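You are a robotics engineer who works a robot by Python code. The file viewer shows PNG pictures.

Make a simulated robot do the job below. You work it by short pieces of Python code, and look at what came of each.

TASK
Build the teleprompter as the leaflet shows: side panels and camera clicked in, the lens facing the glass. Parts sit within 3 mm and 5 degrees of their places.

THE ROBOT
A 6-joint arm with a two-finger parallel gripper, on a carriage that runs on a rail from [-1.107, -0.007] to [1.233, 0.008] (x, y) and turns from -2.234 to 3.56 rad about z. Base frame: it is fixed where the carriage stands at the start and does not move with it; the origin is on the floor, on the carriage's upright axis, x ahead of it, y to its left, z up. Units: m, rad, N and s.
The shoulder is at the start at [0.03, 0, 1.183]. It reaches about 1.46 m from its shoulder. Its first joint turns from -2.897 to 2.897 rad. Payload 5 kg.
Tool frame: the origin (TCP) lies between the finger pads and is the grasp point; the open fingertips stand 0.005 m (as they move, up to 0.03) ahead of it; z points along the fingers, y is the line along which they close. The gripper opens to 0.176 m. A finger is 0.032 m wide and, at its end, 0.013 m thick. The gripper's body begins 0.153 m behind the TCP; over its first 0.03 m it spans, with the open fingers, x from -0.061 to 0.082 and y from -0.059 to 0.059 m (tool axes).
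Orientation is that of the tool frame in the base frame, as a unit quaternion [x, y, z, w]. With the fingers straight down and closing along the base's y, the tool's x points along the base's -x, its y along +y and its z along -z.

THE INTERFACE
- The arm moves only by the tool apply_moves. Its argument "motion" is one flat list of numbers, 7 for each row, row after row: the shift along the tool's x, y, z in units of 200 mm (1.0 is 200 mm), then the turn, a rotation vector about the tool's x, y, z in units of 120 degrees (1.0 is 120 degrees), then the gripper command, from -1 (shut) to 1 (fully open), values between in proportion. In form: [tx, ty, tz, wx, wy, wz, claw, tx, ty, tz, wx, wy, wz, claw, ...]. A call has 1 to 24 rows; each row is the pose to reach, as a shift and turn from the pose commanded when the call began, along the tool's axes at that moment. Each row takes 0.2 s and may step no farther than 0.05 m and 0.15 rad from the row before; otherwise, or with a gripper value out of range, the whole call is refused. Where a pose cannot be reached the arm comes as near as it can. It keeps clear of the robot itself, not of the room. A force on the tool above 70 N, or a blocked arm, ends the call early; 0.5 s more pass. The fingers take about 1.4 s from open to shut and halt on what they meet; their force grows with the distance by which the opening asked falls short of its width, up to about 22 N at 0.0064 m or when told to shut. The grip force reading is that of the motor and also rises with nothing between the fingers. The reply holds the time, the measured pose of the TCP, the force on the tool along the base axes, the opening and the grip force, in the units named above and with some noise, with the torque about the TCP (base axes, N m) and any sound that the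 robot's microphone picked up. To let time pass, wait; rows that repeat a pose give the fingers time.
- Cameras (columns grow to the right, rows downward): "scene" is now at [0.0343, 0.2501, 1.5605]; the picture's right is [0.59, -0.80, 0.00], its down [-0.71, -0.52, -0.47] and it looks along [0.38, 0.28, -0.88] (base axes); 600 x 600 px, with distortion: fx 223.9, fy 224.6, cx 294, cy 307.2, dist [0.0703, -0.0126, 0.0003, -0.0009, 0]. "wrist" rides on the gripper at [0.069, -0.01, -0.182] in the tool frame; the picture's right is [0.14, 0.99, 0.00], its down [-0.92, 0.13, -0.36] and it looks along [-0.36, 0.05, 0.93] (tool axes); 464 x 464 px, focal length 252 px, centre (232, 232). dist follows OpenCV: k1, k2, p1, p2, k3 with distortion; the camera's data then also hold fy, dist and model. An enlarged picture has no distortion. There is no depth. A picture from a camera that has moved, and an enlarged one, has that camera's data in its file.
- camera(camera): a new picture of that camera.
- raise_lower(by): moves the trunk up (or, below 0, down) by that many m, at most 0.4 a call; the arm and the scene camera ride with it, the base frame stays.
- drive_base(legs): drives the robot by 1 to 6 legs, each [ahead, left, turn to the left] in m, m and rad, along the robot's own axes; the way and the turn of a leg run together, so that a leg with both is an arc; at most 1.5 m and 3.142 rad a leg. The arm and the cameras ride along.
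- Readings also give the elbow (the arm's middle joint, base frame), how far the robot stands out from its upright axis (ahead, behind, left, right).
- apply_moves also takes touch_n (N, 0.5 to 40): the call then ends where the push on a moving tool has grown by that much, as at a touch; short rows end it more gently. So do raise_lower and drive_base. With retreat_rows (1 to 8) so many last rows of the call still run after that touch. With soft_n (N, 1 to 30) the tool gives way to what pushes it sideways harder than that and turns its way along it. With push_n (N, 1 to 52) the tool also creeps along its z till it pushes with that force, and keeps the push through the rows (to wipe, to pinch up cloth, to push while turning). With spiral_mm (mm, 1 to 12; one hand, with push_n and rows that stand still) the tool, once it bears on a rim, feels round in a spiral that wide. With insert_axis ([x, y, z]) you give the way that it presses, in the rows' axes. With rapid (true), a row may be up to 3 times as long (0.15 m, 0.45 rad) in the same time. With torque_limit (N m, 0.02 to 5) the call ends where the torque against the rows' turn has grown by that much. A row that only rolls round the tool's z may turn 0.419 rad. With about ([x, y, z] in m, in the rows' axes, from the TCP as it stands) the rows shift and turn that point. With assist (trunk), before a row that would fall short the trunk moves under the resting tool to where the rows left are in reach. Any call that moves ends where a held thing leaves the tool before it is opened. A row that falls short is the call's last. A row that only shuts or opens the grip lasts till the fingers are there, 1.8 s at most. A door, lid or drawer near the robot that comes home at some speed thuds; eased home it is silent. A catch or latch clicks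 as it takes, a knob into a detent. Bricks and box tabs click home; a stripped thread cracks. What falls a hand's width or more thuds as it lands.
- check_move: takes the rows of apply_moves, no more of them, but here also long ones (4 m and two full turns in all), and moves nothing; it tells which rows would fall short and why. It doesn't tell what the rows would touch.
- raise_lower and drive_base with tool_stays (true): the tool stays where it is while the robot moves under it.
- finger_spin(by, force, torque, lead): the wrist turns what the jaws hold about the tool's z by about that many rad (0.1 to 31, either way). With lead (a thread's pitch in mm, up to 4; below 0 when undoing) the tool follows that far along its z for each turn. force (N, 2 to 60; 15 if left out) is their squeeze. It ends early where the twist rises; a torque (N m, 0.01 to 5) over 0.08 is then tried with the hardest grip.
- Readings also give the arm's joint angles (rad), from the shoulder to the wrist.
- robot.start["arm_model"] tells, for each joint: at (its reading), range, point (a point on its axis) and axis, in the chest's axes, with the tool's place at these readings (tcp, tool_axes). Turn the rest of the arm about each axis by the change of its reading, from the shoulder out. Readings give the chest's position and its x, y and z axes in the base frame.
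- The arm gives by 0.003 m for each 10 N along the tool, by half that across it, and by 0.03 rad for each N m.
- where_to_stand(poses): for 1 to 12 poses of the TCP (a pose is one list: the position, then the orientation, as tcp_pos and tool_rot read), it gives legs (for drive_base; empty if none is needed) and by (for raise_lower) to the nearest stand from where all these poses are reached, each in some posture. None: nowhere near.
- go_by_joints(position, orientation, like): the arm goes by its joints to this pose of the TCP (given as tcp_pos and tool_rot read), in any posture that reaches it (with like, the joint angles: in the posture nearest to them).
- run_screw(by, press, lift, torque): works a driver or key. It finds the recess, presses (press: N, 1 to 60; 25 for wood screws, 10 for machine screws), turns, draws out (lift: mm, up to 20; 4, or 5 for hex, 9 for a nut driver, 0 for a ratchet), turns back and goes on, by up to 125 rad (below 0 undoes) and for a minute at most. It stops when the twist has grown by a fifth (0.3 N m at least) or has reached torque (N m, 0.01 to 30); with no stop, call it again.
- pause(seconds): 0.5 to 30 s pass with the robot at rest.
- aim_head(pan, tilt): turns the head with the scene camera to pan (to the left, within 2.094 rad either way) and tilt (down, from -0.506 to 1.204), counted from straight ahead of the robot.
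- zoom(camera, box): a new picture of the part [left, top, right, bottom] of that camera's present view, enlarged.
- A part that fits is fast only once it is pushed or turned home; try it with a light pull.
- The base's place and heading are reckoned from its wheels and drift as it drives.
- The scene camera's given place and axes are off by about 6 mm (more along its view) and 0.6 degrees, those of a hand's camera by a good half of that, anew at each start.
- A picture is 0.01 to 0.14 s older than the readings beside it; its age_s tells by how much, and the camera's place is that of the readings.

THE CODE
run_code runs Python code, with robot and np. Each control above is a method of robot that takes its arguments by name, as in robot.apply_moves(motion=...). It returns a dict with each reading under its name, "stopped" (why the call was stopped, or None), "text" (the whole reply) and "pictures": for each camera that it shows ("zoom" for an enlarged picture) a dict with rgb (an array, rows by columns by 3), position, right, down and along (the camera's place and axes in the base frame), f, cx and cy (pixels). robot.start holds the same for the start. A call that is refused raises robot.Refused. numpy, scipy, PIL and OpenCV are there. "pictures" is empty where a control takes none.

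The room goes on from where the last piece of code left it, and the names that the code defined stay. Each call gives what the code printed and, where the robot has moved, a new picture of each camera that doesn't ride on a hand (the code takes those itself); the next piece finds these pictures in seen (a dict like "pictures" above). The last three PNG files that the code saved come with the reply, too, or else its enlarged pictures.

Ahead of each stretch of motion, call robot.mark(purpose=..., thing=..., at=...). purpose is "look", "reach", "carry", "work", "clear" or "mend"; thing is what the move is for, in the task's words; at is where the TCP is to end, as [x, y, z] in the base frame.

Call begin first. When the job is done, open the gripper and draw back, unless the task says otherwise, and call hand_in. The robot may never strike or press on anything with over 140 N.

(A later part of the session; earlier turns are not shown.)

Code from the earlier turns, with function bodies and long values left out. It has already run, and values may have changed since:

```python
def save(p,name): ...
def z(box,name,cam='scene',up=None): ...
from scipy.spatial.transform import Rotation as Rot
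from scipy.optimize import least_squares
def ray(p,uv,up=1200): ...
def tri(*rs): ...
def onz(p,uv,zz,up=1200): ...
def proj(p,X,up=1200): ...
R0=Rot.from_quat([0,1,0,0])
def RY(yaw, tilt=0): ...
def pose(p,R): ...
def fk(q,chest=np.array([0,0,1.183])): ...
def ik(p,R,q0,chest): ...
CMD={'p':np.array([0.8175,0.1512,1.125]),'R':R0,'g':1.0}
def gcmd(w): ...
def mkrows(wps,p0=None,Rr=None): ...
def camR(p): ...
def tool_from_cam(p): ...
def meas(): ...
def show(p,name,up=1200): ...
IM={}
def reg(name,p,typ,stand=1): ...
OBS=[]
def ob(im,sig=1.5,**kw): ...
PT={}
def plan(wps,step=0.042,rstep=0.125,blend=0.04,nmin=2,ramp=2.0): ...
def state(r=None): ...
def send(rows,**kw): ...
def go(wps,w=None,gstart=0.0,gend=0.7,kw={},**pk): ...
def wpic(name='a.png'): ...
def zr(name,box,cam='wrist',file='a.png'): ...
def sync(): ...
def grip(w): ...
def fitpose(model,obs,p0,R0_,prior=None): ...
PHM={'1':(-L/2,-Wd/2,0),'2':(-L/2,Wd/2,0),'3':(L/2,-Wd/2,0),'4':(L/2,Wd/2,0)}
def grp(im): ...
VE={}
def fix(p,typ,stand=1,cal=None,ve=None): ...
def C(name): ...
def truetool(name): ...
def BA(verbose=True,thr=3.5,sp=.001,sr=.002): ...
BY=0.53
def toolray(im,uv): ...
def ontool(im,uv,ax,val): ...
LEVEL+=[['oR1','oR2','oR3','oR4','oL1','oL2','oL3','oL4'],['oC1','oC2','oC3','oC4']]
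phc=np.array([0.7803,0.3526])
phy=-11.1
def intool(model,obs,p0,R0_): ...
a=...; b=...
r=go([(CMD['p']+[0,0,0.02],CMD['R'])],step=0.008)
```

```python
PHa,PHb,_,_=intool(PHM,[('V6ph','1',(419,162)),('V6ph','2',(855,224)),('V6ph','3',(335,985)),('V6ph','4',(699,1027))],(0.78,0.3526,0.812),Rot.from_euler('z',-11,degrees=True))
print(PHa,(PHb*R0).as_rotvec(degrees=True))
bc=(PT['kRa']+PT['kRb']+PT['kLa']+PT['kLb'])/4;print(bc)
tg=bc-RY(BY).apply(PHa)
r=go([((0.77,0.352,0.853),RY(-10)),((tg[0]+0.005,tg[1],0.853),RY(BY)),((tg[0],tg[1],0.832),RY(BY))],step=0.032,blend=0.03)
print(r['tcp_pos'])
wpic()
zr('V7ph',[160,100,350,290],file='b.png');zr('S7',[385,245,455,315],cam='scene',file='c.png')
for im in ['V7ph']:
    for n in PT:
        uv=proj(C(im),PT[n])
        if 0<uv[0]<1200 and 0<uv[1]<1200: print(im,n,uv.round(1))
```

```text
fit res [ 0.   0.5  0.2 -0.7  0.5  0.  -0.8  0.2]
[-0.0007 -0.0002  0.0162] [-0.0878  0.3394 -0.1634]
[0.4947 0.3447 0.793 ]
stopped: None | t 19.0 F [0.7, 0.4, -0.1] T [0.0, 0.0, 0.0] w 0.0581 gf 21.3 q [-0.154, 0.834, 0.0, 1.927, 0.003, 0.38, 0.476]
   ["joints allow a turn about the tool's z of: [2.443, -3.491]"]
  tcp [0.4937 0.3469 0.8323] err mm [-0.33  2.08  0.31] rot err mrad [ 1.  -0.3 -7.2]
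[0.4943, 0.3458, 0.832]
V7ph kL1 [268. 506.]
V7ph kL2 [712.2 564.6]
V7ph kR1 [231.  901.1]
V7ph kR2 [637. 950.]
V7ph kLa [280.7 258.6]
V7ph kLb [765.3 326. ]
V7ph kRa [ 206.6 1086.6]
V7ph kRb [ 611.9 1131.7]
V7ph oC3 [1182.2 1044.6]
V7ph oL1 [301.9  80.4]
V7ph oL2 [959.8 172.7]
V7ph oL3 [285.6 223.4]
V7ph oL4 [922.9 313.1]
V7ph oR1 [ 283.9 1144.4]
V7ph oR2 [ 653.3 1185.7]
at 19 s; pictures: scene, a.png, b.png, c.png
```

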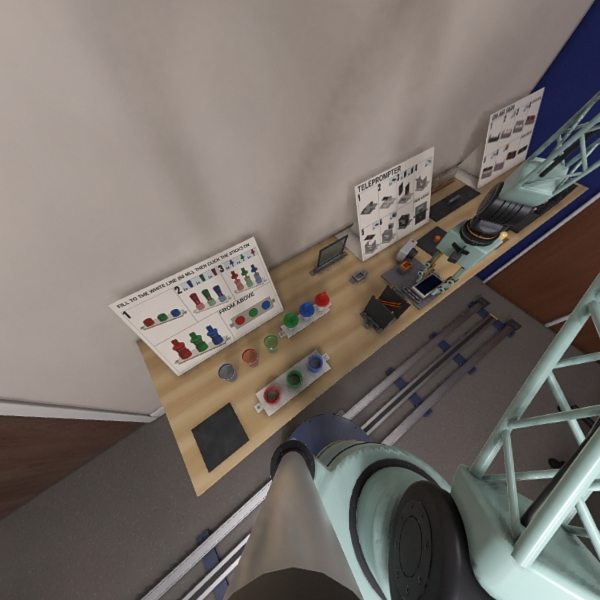

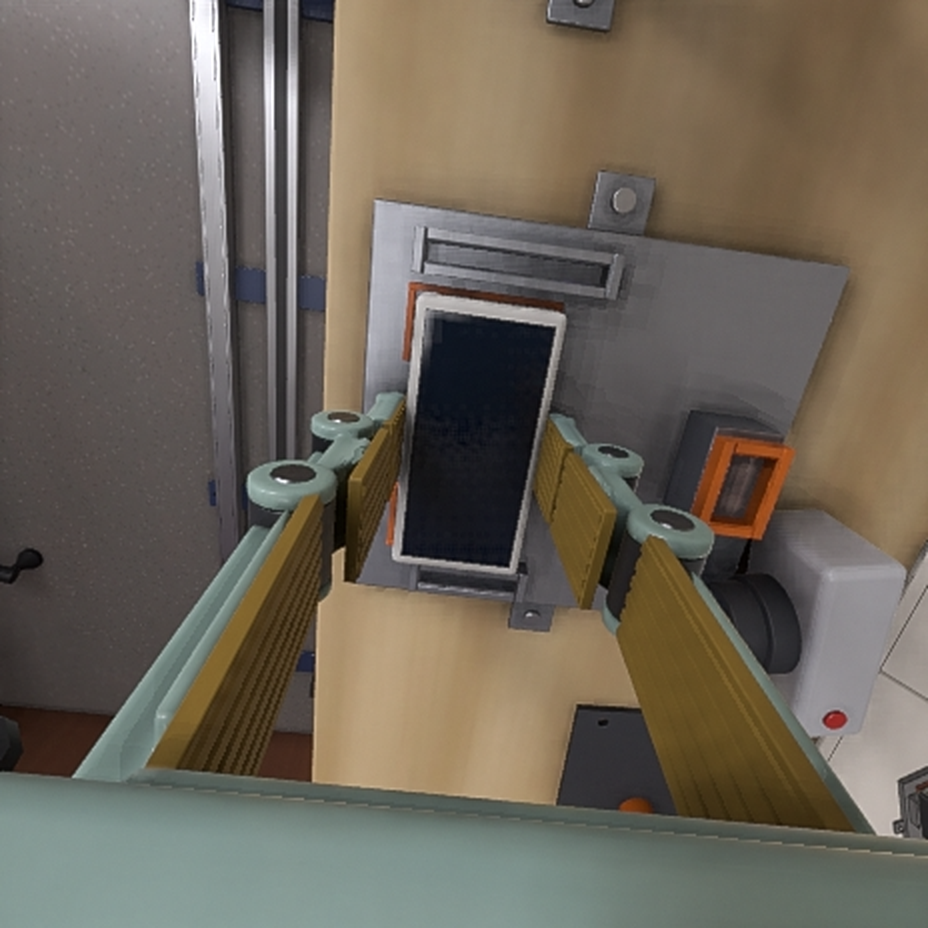

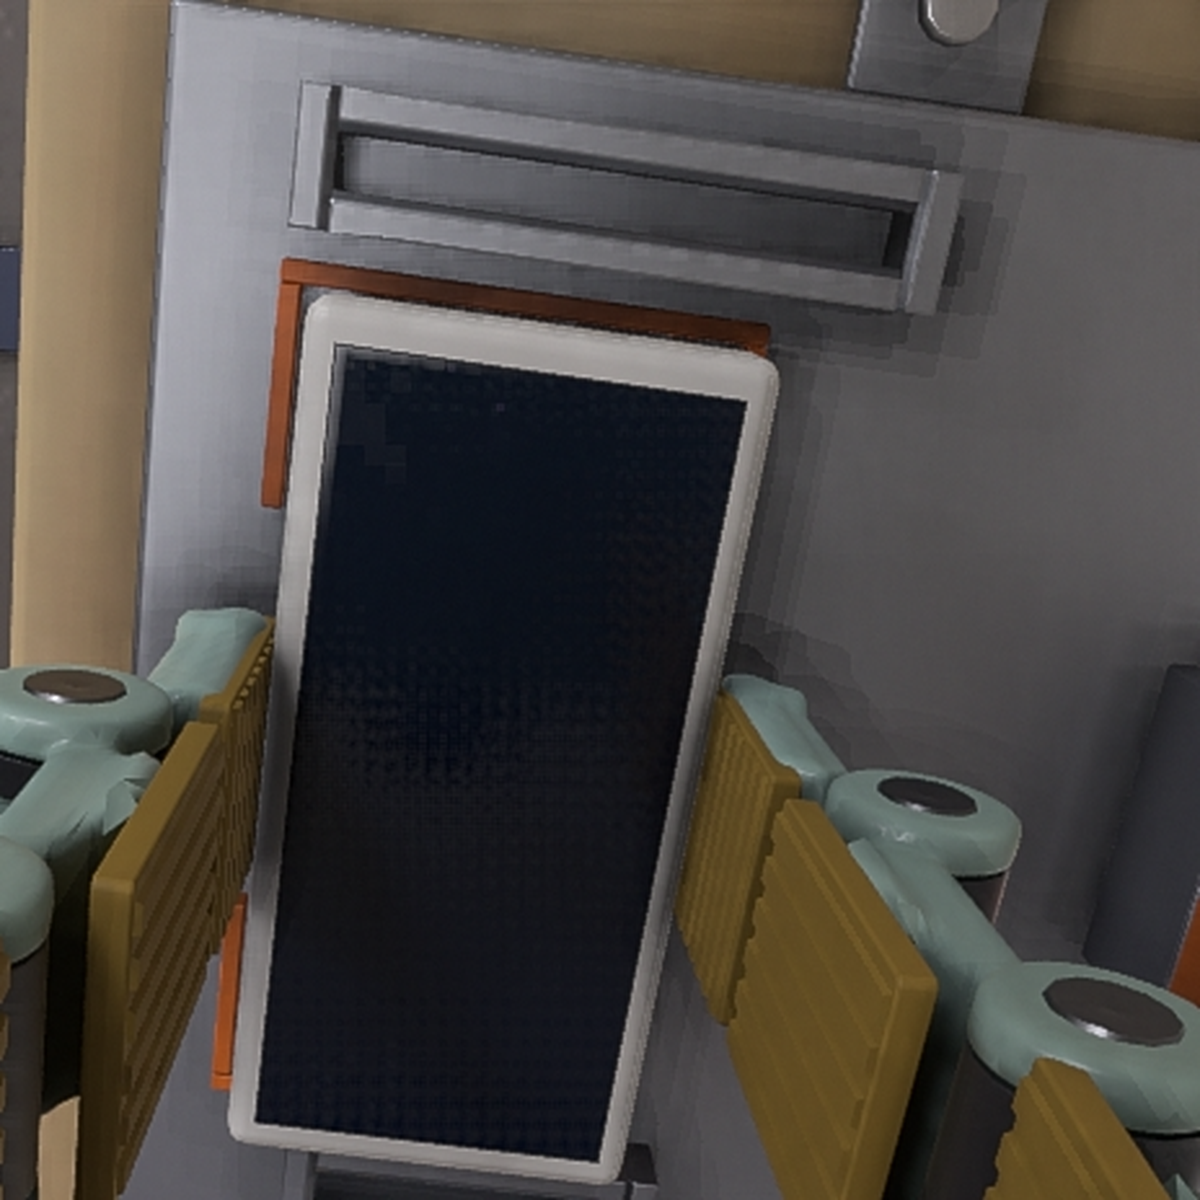

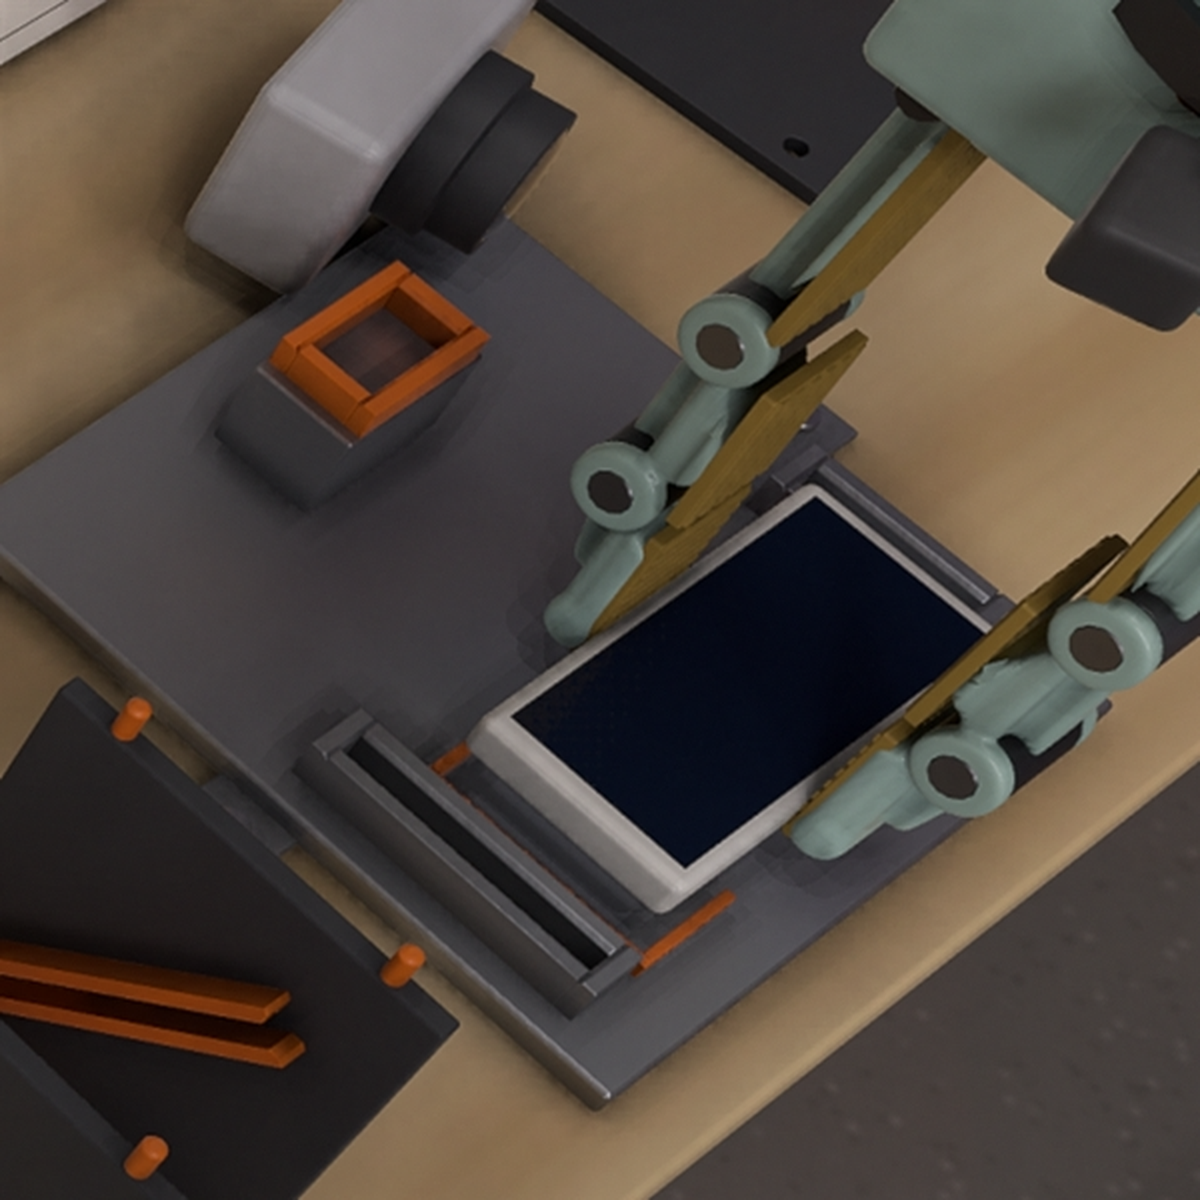

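```python
zr('V7a',[180,0,430,250],file='a.png');zr('V7b',[250,190,464,404],file='b.png')
for im in ['V7a','V7b']:
    for n in PT:
        uv=proj(C(im),PT[n])
        if 0<uv[0]<1200 and 0<uv[1]<1200: print(im,n,uv.round(1))
```

```text
V7a bBL [1171.5  641.9]
V7a bFL [ 31.7 479.2]
V7a kL1 [107.7 864.5]
V7a kL2 [445.3 909. ]
V7a kR1 [  79.6 1164.8]
V7a sL [630.2 478.5]
V7a kLa [117.4 676.5]
V7a kLb [485.6 727.7]
V7a oC1 [ 875.9 1059. ]
V7a oC2 [1044.2 1080. ]
V7a oL1 [133.5 541.1]
V7a oL2 [633.5 611.2]
V7a oL3 [121.1 649.8]
V7a oL4 [605.4 717.9]
V7b btn [941.3 957.5]
V7b kR2 [ 61.  338.8]
V7b lc1 [217.6 925.1]
V7b lc2 [690.4 955.2]
V7b lh1 [287.  961.9]
V7b lh2 [604.1 980.7]
V7b sR [ 88.  671.6]
V7b kRb [ 38.7 500.1]
V7b oC1 [630.8 171.8]
V7b oC2 [827.5 196.4]
V7b oC3 [545.  422.8]
V7b oC4 [729.8 446.1]
V7b oR2 [ 75.5 548.1]
V7b oR4 [ 60.9 624.3]
at 19 s; pictures: a.png, b.png
```

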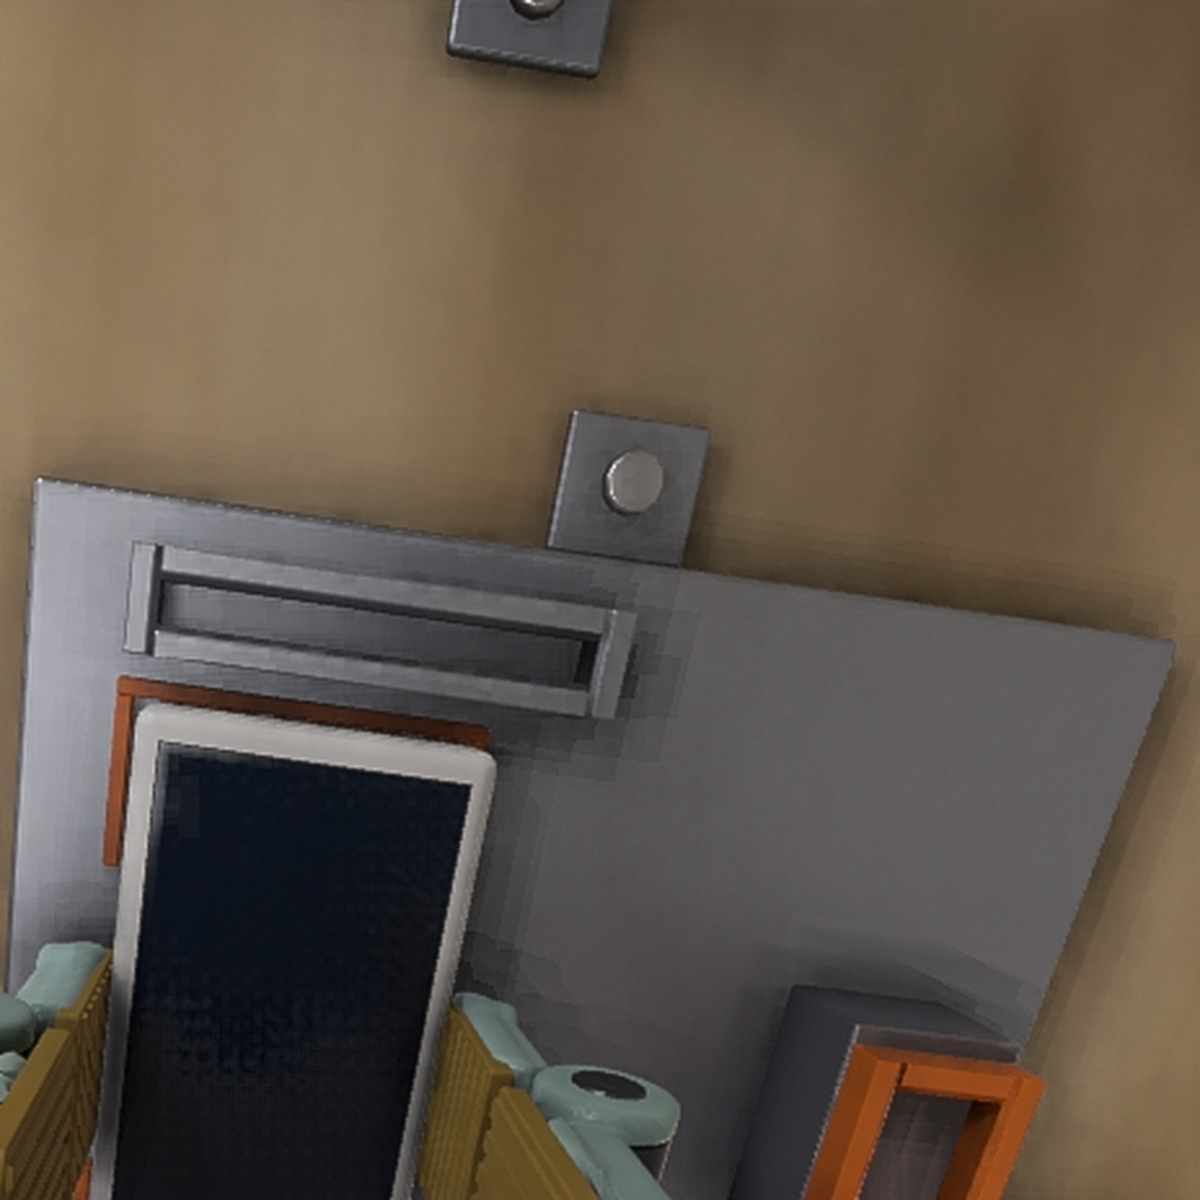

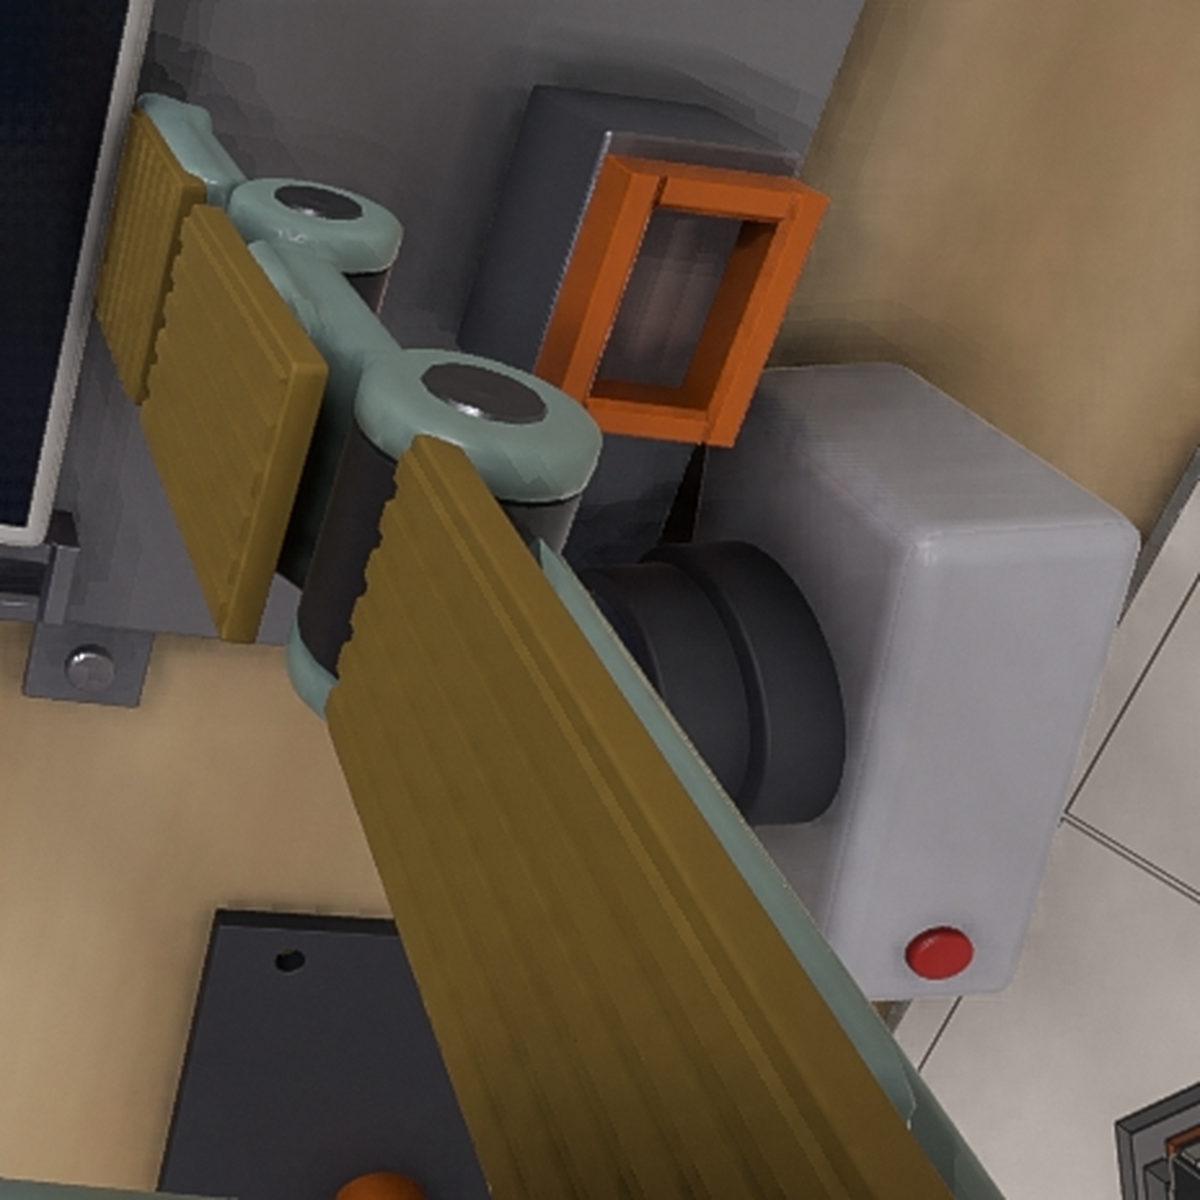

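```python
ob('V7a',bBL=(1174,644),bFL=(37,479),sL=(635,481),kL1=(111,865),oL1=(134,542),oL2=(636,613),oL3=(123,650),oL4=(612,719),oC1=(877,1060),oC2=(1046,1081))
ob('V7b',btn=(941,954),lc1=(217,924),lh1=(290,961),sR=(91,668),oC1=(632,173),oC2=(830,197),oC4=(733,447))
ob('V7ph',kLa=(283,259),kLb=(770,326),kL1=(270,507),kRa=(211,1087),oL1=(302,81),oL2=(964,174),oL3=(289,224),oL4=(934,315))
OBS[:]=[o for o in OBS if not (o[1]=='lc1' and o[0] in('V4b','V4ph')) and not (o[0]=='Wb' and o[1]=='kRb')]
BA('o|k|s',thr=4.5)
a,b,pp,pR=intool(PHM,[('V7ph','1',(335,343)),('V7ph','2',(748,402)),('V7ph','3',(255,1123)),('V7ph','4',(600,1163))],(0.495,0.345,0.816),Rot.from_euler('z',0,degrees=True))
bc=(PT['kRa']+PT['kRb']+PT['kLa']+PT['kLb'])/4;d=PT['sR']-PT['sL']
print(a,pp,pR.as_euler('xyz',degrees=True),'bracket',bc,np.degrees(np.arctan2(d[1],d[0])),truetool('V7ph')[0])
```

```text
rms 0.671357926623442 {'w': array([-2.4 , -1.44,  0.55, -0.2 , -0.95,  2.97]), 's': array([-0.79,  8.88, -3.98,  3.5 ,  8.66,  3.35]), 'odo': array([-0.27,  0.96, -0.14]), 'f': array([ 15.76,   1.21,   4.19, -38.21])} {0.0801: np.float64(0.023996422681160434)}
sd [0.37 0.48 1.35 1.58 1.64 1.23 1.95 1.94 2.48 2.07 2.02 2.06 1.19 1.16 1.42 0.15 0.47 0.96 1.03 0.8 ]
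S0 [-0.3 -0.1  0.4 -1.3 -0.2 -0.4]
S1 [ 0.  -0.1 -0.5  1.1  0.2  0. ]
V1 [ 1.6  0.4  0.7 -0.5 -0.7  0.7]
V2 [ 0.4  0.9 -0.   1.  -0.6 -1. ]
V3 [-0.8 -0.4  0.1 -0.   0.1  0.4]
V4 [-1.  -0.6 -0.4  0.5  0.4 -0.2]
V7 [ 0.  -0.4  0.2  0.7 -1.7  0.4]
W [ 0.3  0.3 -0.5 -0.6 -0.7 -0.8]
  res ('S0base', 'oR1', array([3.2017, 4.2792]))
  res ('S0base', 'oR4', array([-5.8006, -1.8945]))
  res ('S0base', 'oL1', array([6.2174, 1.077 ]))
  res ('S0base', 'oC1', array([4.1081, 5.34  ]))
  res ('S1base', 'oR2', array([ 0.9245, -7.0627]))
  res ('S1base', 'oC1', array([ 8.1225, -0.3369]))
kL1 [0.465  0.3136 0.793 ] [0.7 0.6 1.6]
kL2 [0.4645 0.3759 0.7931] [0.8 0.6 1.6]
kLa [0.4328 0.312  0.793 ] [0.8 0.6 1.7]
kLb [0.4322 0.3767 0.793 ] [0.8 0.6 1.7]
kR1 [0.5249 0.3138 0.793 ] [0.7 0.6 1.6]
kR2 [0.5245 0.3761 0.793 ] [0.7 0.5 1.6]
kRa [0.5574 0.3128 0.7931] [0.7 0.5 1.6]
kRb [0.5568 0.3778 0.7931] [0.7 0.5 1.6]
knob [0.7408 0.4921 0.8049] [0.8 0.7 1.6]
oC1 [0.4736 0.445  0.8246] [0.7 0.6 1.6]
oC2 [0.4732 0.474  0.8246] [0.7 0.7 1.6]
oC3 [0.5139 0.4451 0.8247] [0.7 0.6 1.6]
oC4 [0.514  0.4743 0.8247] [0.7 0.6 1.6]
oL1 [0.4119 0.3131 0.8006] [0.8 0.6 1.6]
oL2 [0.411  0.3952 0.8005] [0.8 0.6 1.6]
oL3 [0.4283 0.313  0.8005] [0.7 0.6 1.6]
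oL4 [0.4277 0.3953 0.8005] [0.8 0.6 1.6]
oR1 [0.5615 0.3262 0.8006] [0.7 0.5 1.6]
oR2 [0.5612 0.3845 0.8004] [0.7 0.5 1.6]
oR3 [0.578  0.3262 0.8005] [0.7 0.5 1.6]
oR4 [0.5775 0.3848 0.8004] [0.7 0.5 1.6]
sL [0.3902 0.3938 0.786 ] [0.8 0.7 1.7]
sR [0.598  0.3956 0.7859] [0.7 0.5 1.7]
  fit res [ 0.   0.6  0.3 -0.8  0.5  0.  -0.9  0.2]
[-0.0007 -0.      0.0161] [0.4944 0.3465 0.8163] [0.2789 0.1417 0.2955] bracket [0.4948 0.3448 0.7931] 0.48216795952804437 [0.4937 0.3465 0.8325]
at 19 s; pictures: none, as the robot has not moved
```

```python
def rel(dp,rv=(0,0,0)): return (CMD['p']+np.array(dp),Rot.from_rotvec(rv)*CMD['R'])
dr=np.radians([-0.2,-0.1,0.19]);z0=CMD['p'][2]
a=rel((0.0004,-0.0016,-0.006),dr);b=rel((0.0004,-0.0016,-0.019),dr)
r=go([a,b],step=0.003,ramp=1,blend=0.001,kw=dict(touch_n=3));print(r['tcp_pos'])
zr('V8ph',[160,100,350,290],file='b.png');zr('S8',[385,245,455,315],cam='scene',file='c.png');
```

```text
stopped: stopped in row 6: the force on the tool changed by as much as was asked; the commanded pose now lies on the row's line, as far along as the tool got | t 20.6 F [1.3, -0.5, -1.0] T [-0.04, 0.03, -0.03] w 0.0581 gf 21.8 q [-0.152, 0.848, 0.0, 1.929, 0.0, 0.361, 0.469]
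   ["joints allow a turn about the tool's z of: [2.443, -3.491]", "stopped in row 6: the force on the tool changed by as much as was asked; the commanded pose now lies on the row's line, as far along as the tool got"]
  tcp [0.4938 0.344  0.8228] err mm [0. 0. 0.] rot err mrad [0. 0. 0.]
[0.4959, 0.3447, 0.8222]
at 21 s; pictures: scene, b.png, c.png
```

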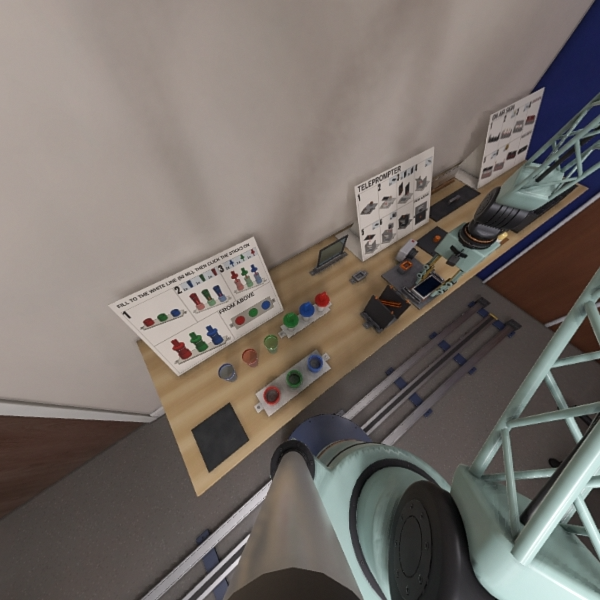

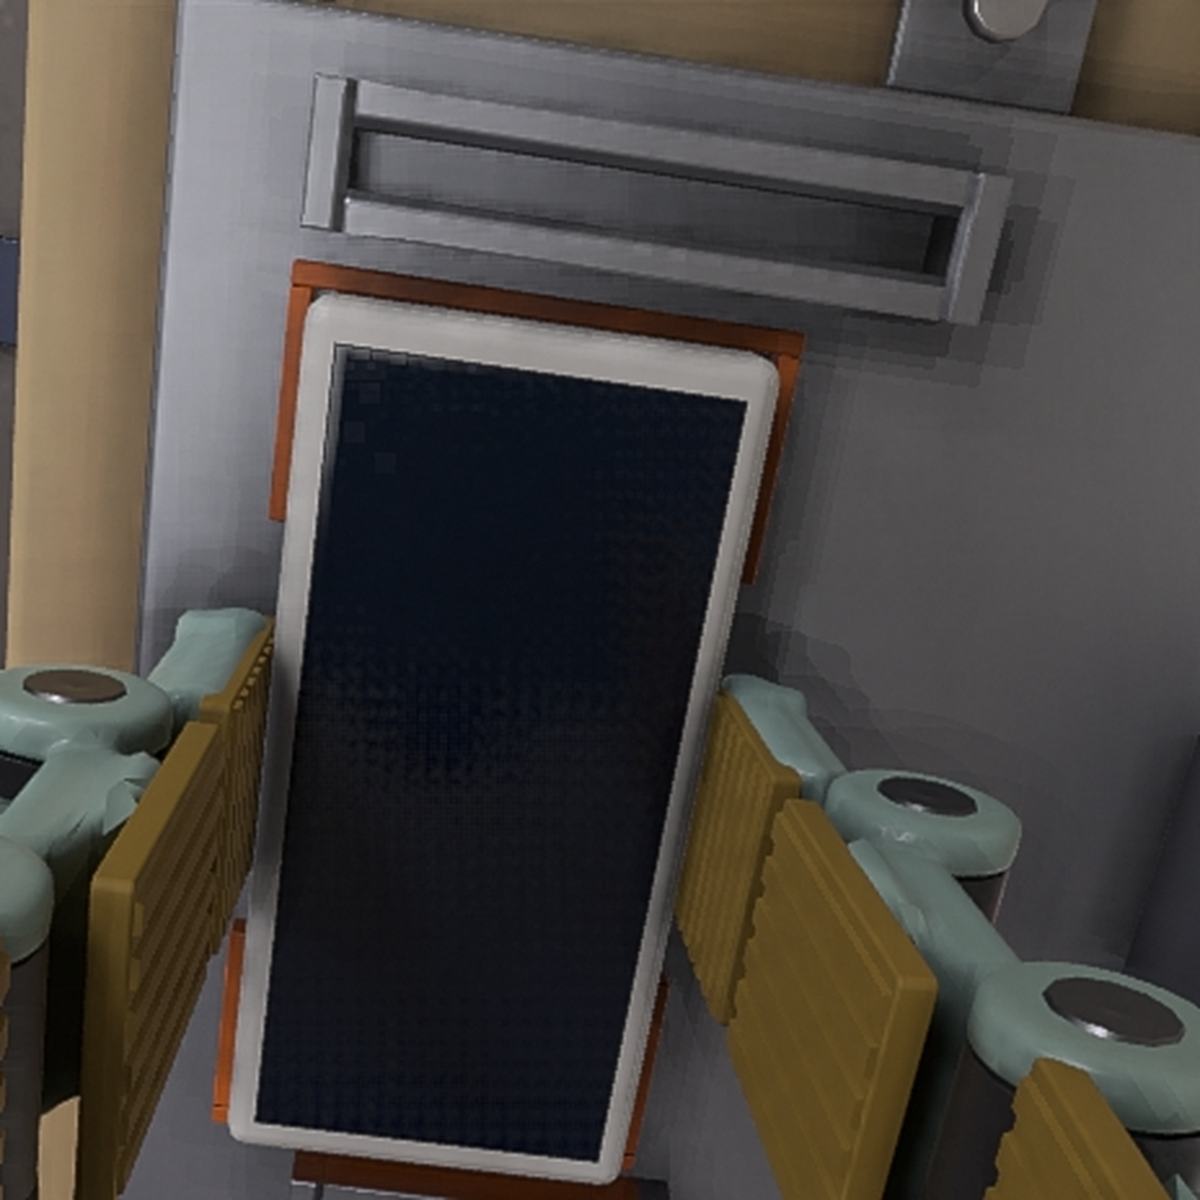

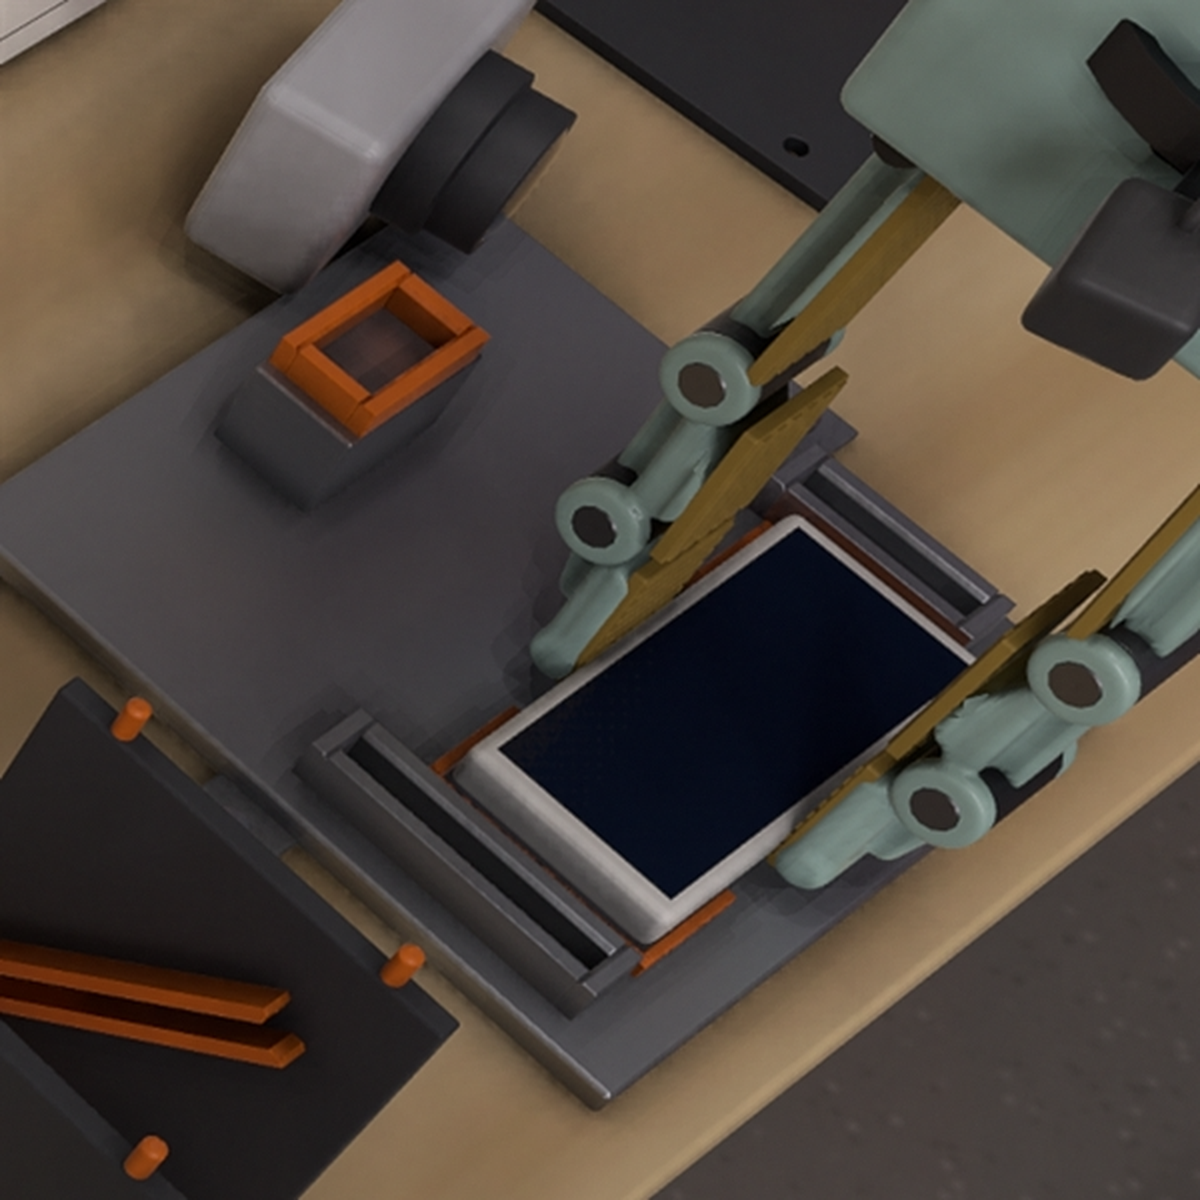

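```python
def locate(g,obs,sp=.0015,sr=.003):
    def f(x):
        out=[(proj(fix(*IM[im],ve=x),PT[n])-uv)/1.5 for im,n,uv in obs]
        return np.concatenate(out+[x/[sp,sp,sp,sr,sr,sr]])
    s=least_squares(f,np.zeros(6),x_scale=.001,loss='soft_l1',f_scale=2);VE[g]=s.x
    print('  view',g,(1000*s.x).round(1),'res',(1.5*s.fun[:-6]).round(1))
locate('V8',[('V8ph',n,uv) for n,uv in dict(kLa=(295,260),kLb=(805,332),kL1=(279,520),kRa=(212,1121),oL1=(315,72),oL2=(1014,177),oL3=(302,224),oL4=(979,325),kRb=(634,1170)).items()])
a,b,pp,pR=intool(PHM,[('V8ph','1',(335,343)),('V8ph','2',(748,402)),('V8ph','3',(255,1123)),('V8ph','4',(600,1163))],(0.495,0.345,0.806),Rot.from_euler('z',0,degrees=True))
print(pp,pR.as_euler('xyz',degrees=True),'bracket',bc,truetool('V8ph')[0])
c=C('V8ph')
print('bracket inner',onz(c,(313,288),0.793),onz(c,(779,354),0.793))
print('phone outline',[onz(c,uv,pp[2]-0.003) for uv in [(287,510),(741,600),(250,905),(664,985),(420,1163)]],onz(c,(550,321),pp[2]-0.010))
print('R bracket inner',onz(C('V4sock'),(157,492),0.793),onz(C('V4sock'),(776,498),0.793))
```

```text
view V8 [ 0.1  0.5 -1.4 -0.3 -2.2 -2.1] res [-0.2  0.3  0.8  2.1  1.   0.  -0.2  0.5  2.4  0.8  0.1 -1.4 -0.7 -0.5 -1.5 -1.8 -1.7  0.4]
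  fit res [ 0.   0.6  0.3 -0.8  0.5  0.  -0.9  0.2]
[0.4947 0.3445 0.8053] [0.1792 0.0356 0.6403] bracket [0.4948 0.3448 0.7931] [0.4939 0.3445 0.8214]
bracket inner [0.4357 0.3146 0.793 ] [0.4351 0.3739 0.793 ]
phone outline [array([0.4618, 0.3151, 0.8023]), array([0.4649, 0.3737, 0.8023]), array([0.5164, 0.3157, 0.8023]), array([0.5203, 0.3745, 0.8023]), array([0.5542, 0.3445, 0.8023])] [0.4352 0.3444 0.7953]
R bracket inner [0.5544 0.3155 0.793 ] [0.5537 0.3748 0.793 ]
at 21 s; pictures: none, as the robot has not moved
```

```python
dr=np.radians([0,0,-0.12])
r=send([(*rel((0.0001,0.0002,-0.0007),dr),-1.0)]+[(*rel((0.0001,0.0002,-0.0007-0.0015*i),dr),-1.0) for i in range(1,6)],touch_n=6);print(r['tcp_pos'])
zr('V9ph',[160,100,350,290],file='b.png');zr('S9',[385,245,455,315],cam='scene',file='c.png');
```

```text
stopped: stopped in row 6: the force on the tool changed by as much as was asked; the commanded pose now lies on the row's line, as far along as the tool got | t 22.5 F [0.1, 0.0, 0.4] T [0.05, -0.03, -0.01] w 0.0581 gf 21.3 q [-0.154, 0.857, 0.0, 1.922, -0.007, 0.365, 0.478]
   ["joints allow a turn about the tool's z of: [2.443, -3.491]", "stopped in row 6: the force on the tool changed by as much as was asked; the commanded pose now lies on the row's line, as far along as the tool got"]
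  tcp [0.495  0.3452 0.8189] err mm [0. 0. 0.] rot err mrad [0. 0. 0.]
[0.4961, 0.3451, 0.8172]
at 22 s; pictures: scene, b.png, c.png
```

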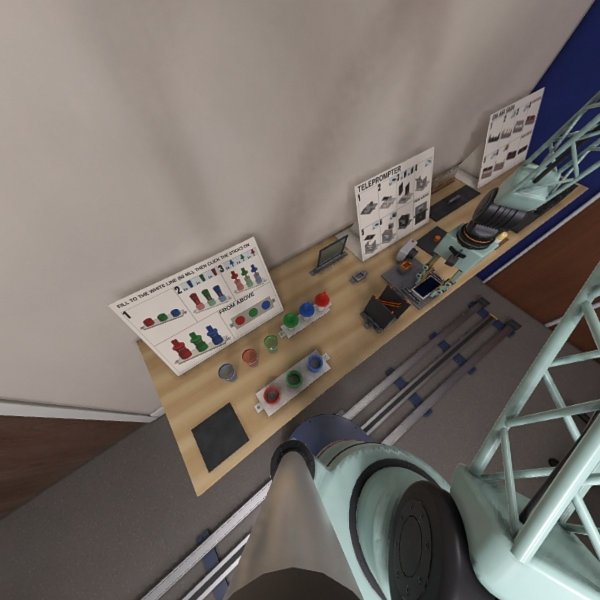

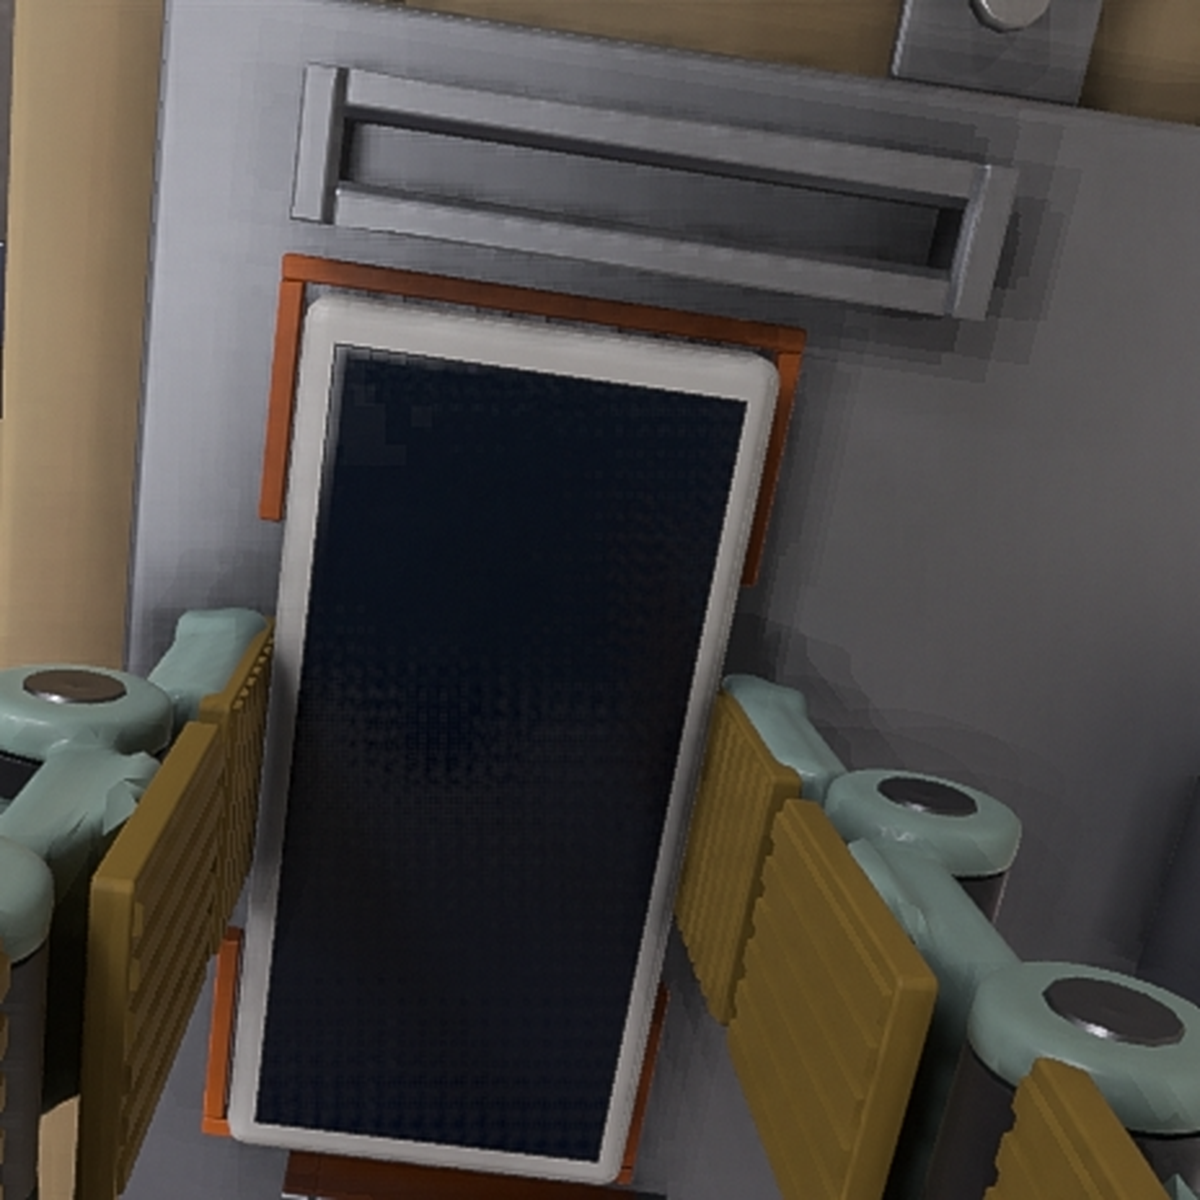

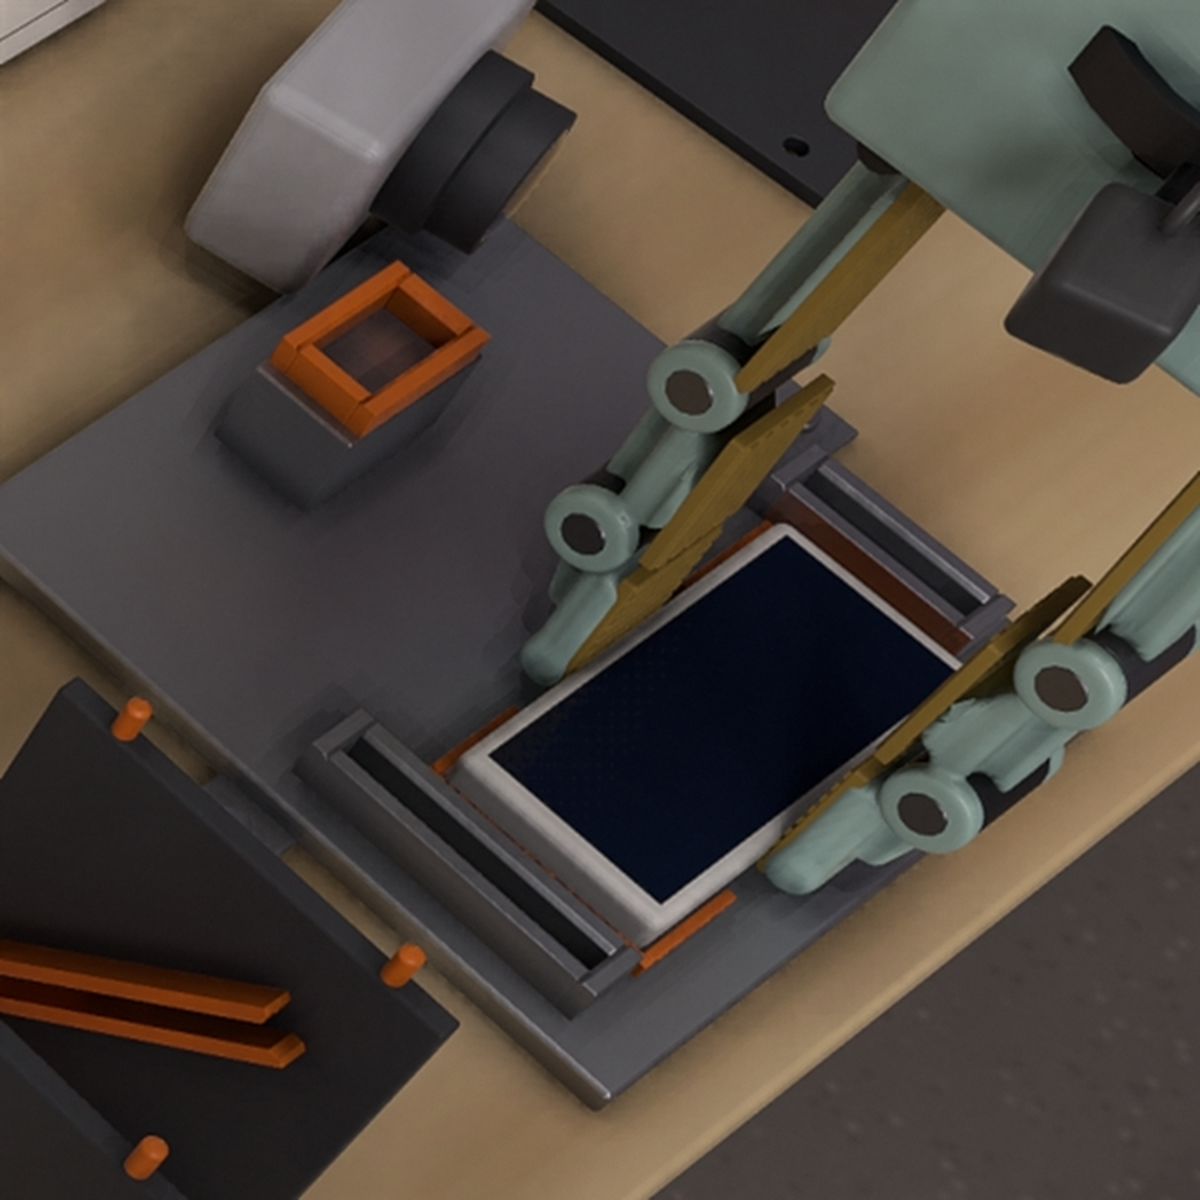

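```python
locate('V9',[('V9ph',n,uv) for n,uv in dict(kLa=(285,254),kLb=(807,329),kL1=(270,519),kRa=(203,1132),oL1=(306,63),oL2=(1020,171),oL3=(292,217),oL4=(985,321),kRb=(630,1183)).items()])
a,b,pp,pR=intool(PHM,[('V9ph','1',(335,343)),('V9ph','2',(748,402)),('V9ph','3',(255,1123)),('V9ph','4',(600,1163))],(0.495,0.345,0.806),Rot.from_euler('z',0,degrees=True))
print(pp,pR.as_euler('xyz',degrees=True),truetool('V9ph')[0],(truetool('V9ph')[1]*R0.inv()).as_rotvec(degrees=True))
for n in ['pLb','pLf','pRb','pRf','rsL','rsR','gs1','gs2']: print(n,PT[n])
for n,a,b in [('R back out',(481,285),(655,167)),('R back in',(466,303),(637,182)),('R front out',(899,552),(1033,510)),('R front in',(884,570),(1015,528)),('R bot front in',(822,742),(805,752)),
 ('L back in',(271,555),(404,341)),('L back out',(255,574),(386,356)),('L front in',(696,846),(781,706)),('L front out',(679,866),(763,724)),('L bot front out',(647,1005),(568,928)),('L bot back out',(267,748),(244,595)),
 ('rail up wall',(755,537),(864,478)),('rail up tip',(738,558),(840,496)),('rail low wall',(789,580),(881,535)),('rail low tip',(773,607),(858,556))]:
    print(n,*tri(ray(C('S0rack'),a),ray(C('S1rack'),b)))
zr('S9rail',[372,280,412,320],cam='scene',file='a.png');
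```

```text
view V9 [-0.4  0.3 -1.6 -0.5 -1.8 -1.6] res [ 0.6  0.8  0.2  2.1  0.6  0.9 -1.3 -0.   1.9 -0.3  0.5 -2.2 -0.5 -0.2 -2.2 -1.1 -0.4 -0. ]
  fit res [ 0.   0.6  0.3 -0.8  0.5  0.  -0.9  0.2]
[0.4953 0.3454 0.8011] [-0.0475  0.1342  0.7118] [0.4945 0.3455 0.8172] [-0.2305 -0.1244  0.5576]
pLb [0.223  0.3981 0.9108]
pLf [0.2239 0.3281 0.9108]
pRb [0.295  0.3985 0.9108]
pRf [0.2957 0.3287 0.9108]
rsL [0.1925 0.3626 0.786 ]
rsR [0.3261 0.3629 0.786 ]
gs1 [0.1745 0.6722 0.786 ]
gs2 [0.3586 0.6733 0.786 ]
R back out [0.2975 0.4131 0.9025] [0.0, 0.0]
R back in [0.293  0.4133 0.9011] [0.3, 0.3]
R front out [0.2985 0.3139 0.9024] [0.3, 0.3]
R front in [0.2947 0.314  0.8997] [0.2, 0.2]
R bot front in [0.2924 0.3138 0.8017] [0.1, 0.1]
L back in [0.2255 0.4125 0.9026] [0.1, 0.1]
L back out [0.2207 0.4126 0.9016] [0.2, 0.2]
L front in [0.2256 0.313  0.9032] [0.0, 0.0]
L front out [0.221  0.313  0.9018] [0.5, 0.5]
L bot front out [0.2229 0.3138 0.7968] [0.8, 0.8]
L bot back out [0.2195 0.4118 0.8017] [0.2, 0.2]
rail up wall [0.2923 0.341  0.8826] [0.1, 0.1]
rail up tip [0.2878 0.3416 0.8792] [0.0, 0.0]
rail low wall [0.2921 0.3314 0.8734] [0.0, 0.0]
rail low tip [0.286  0.331  0.8716] [0.1, 0.1]
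at 22 s; pictures: a.png
```

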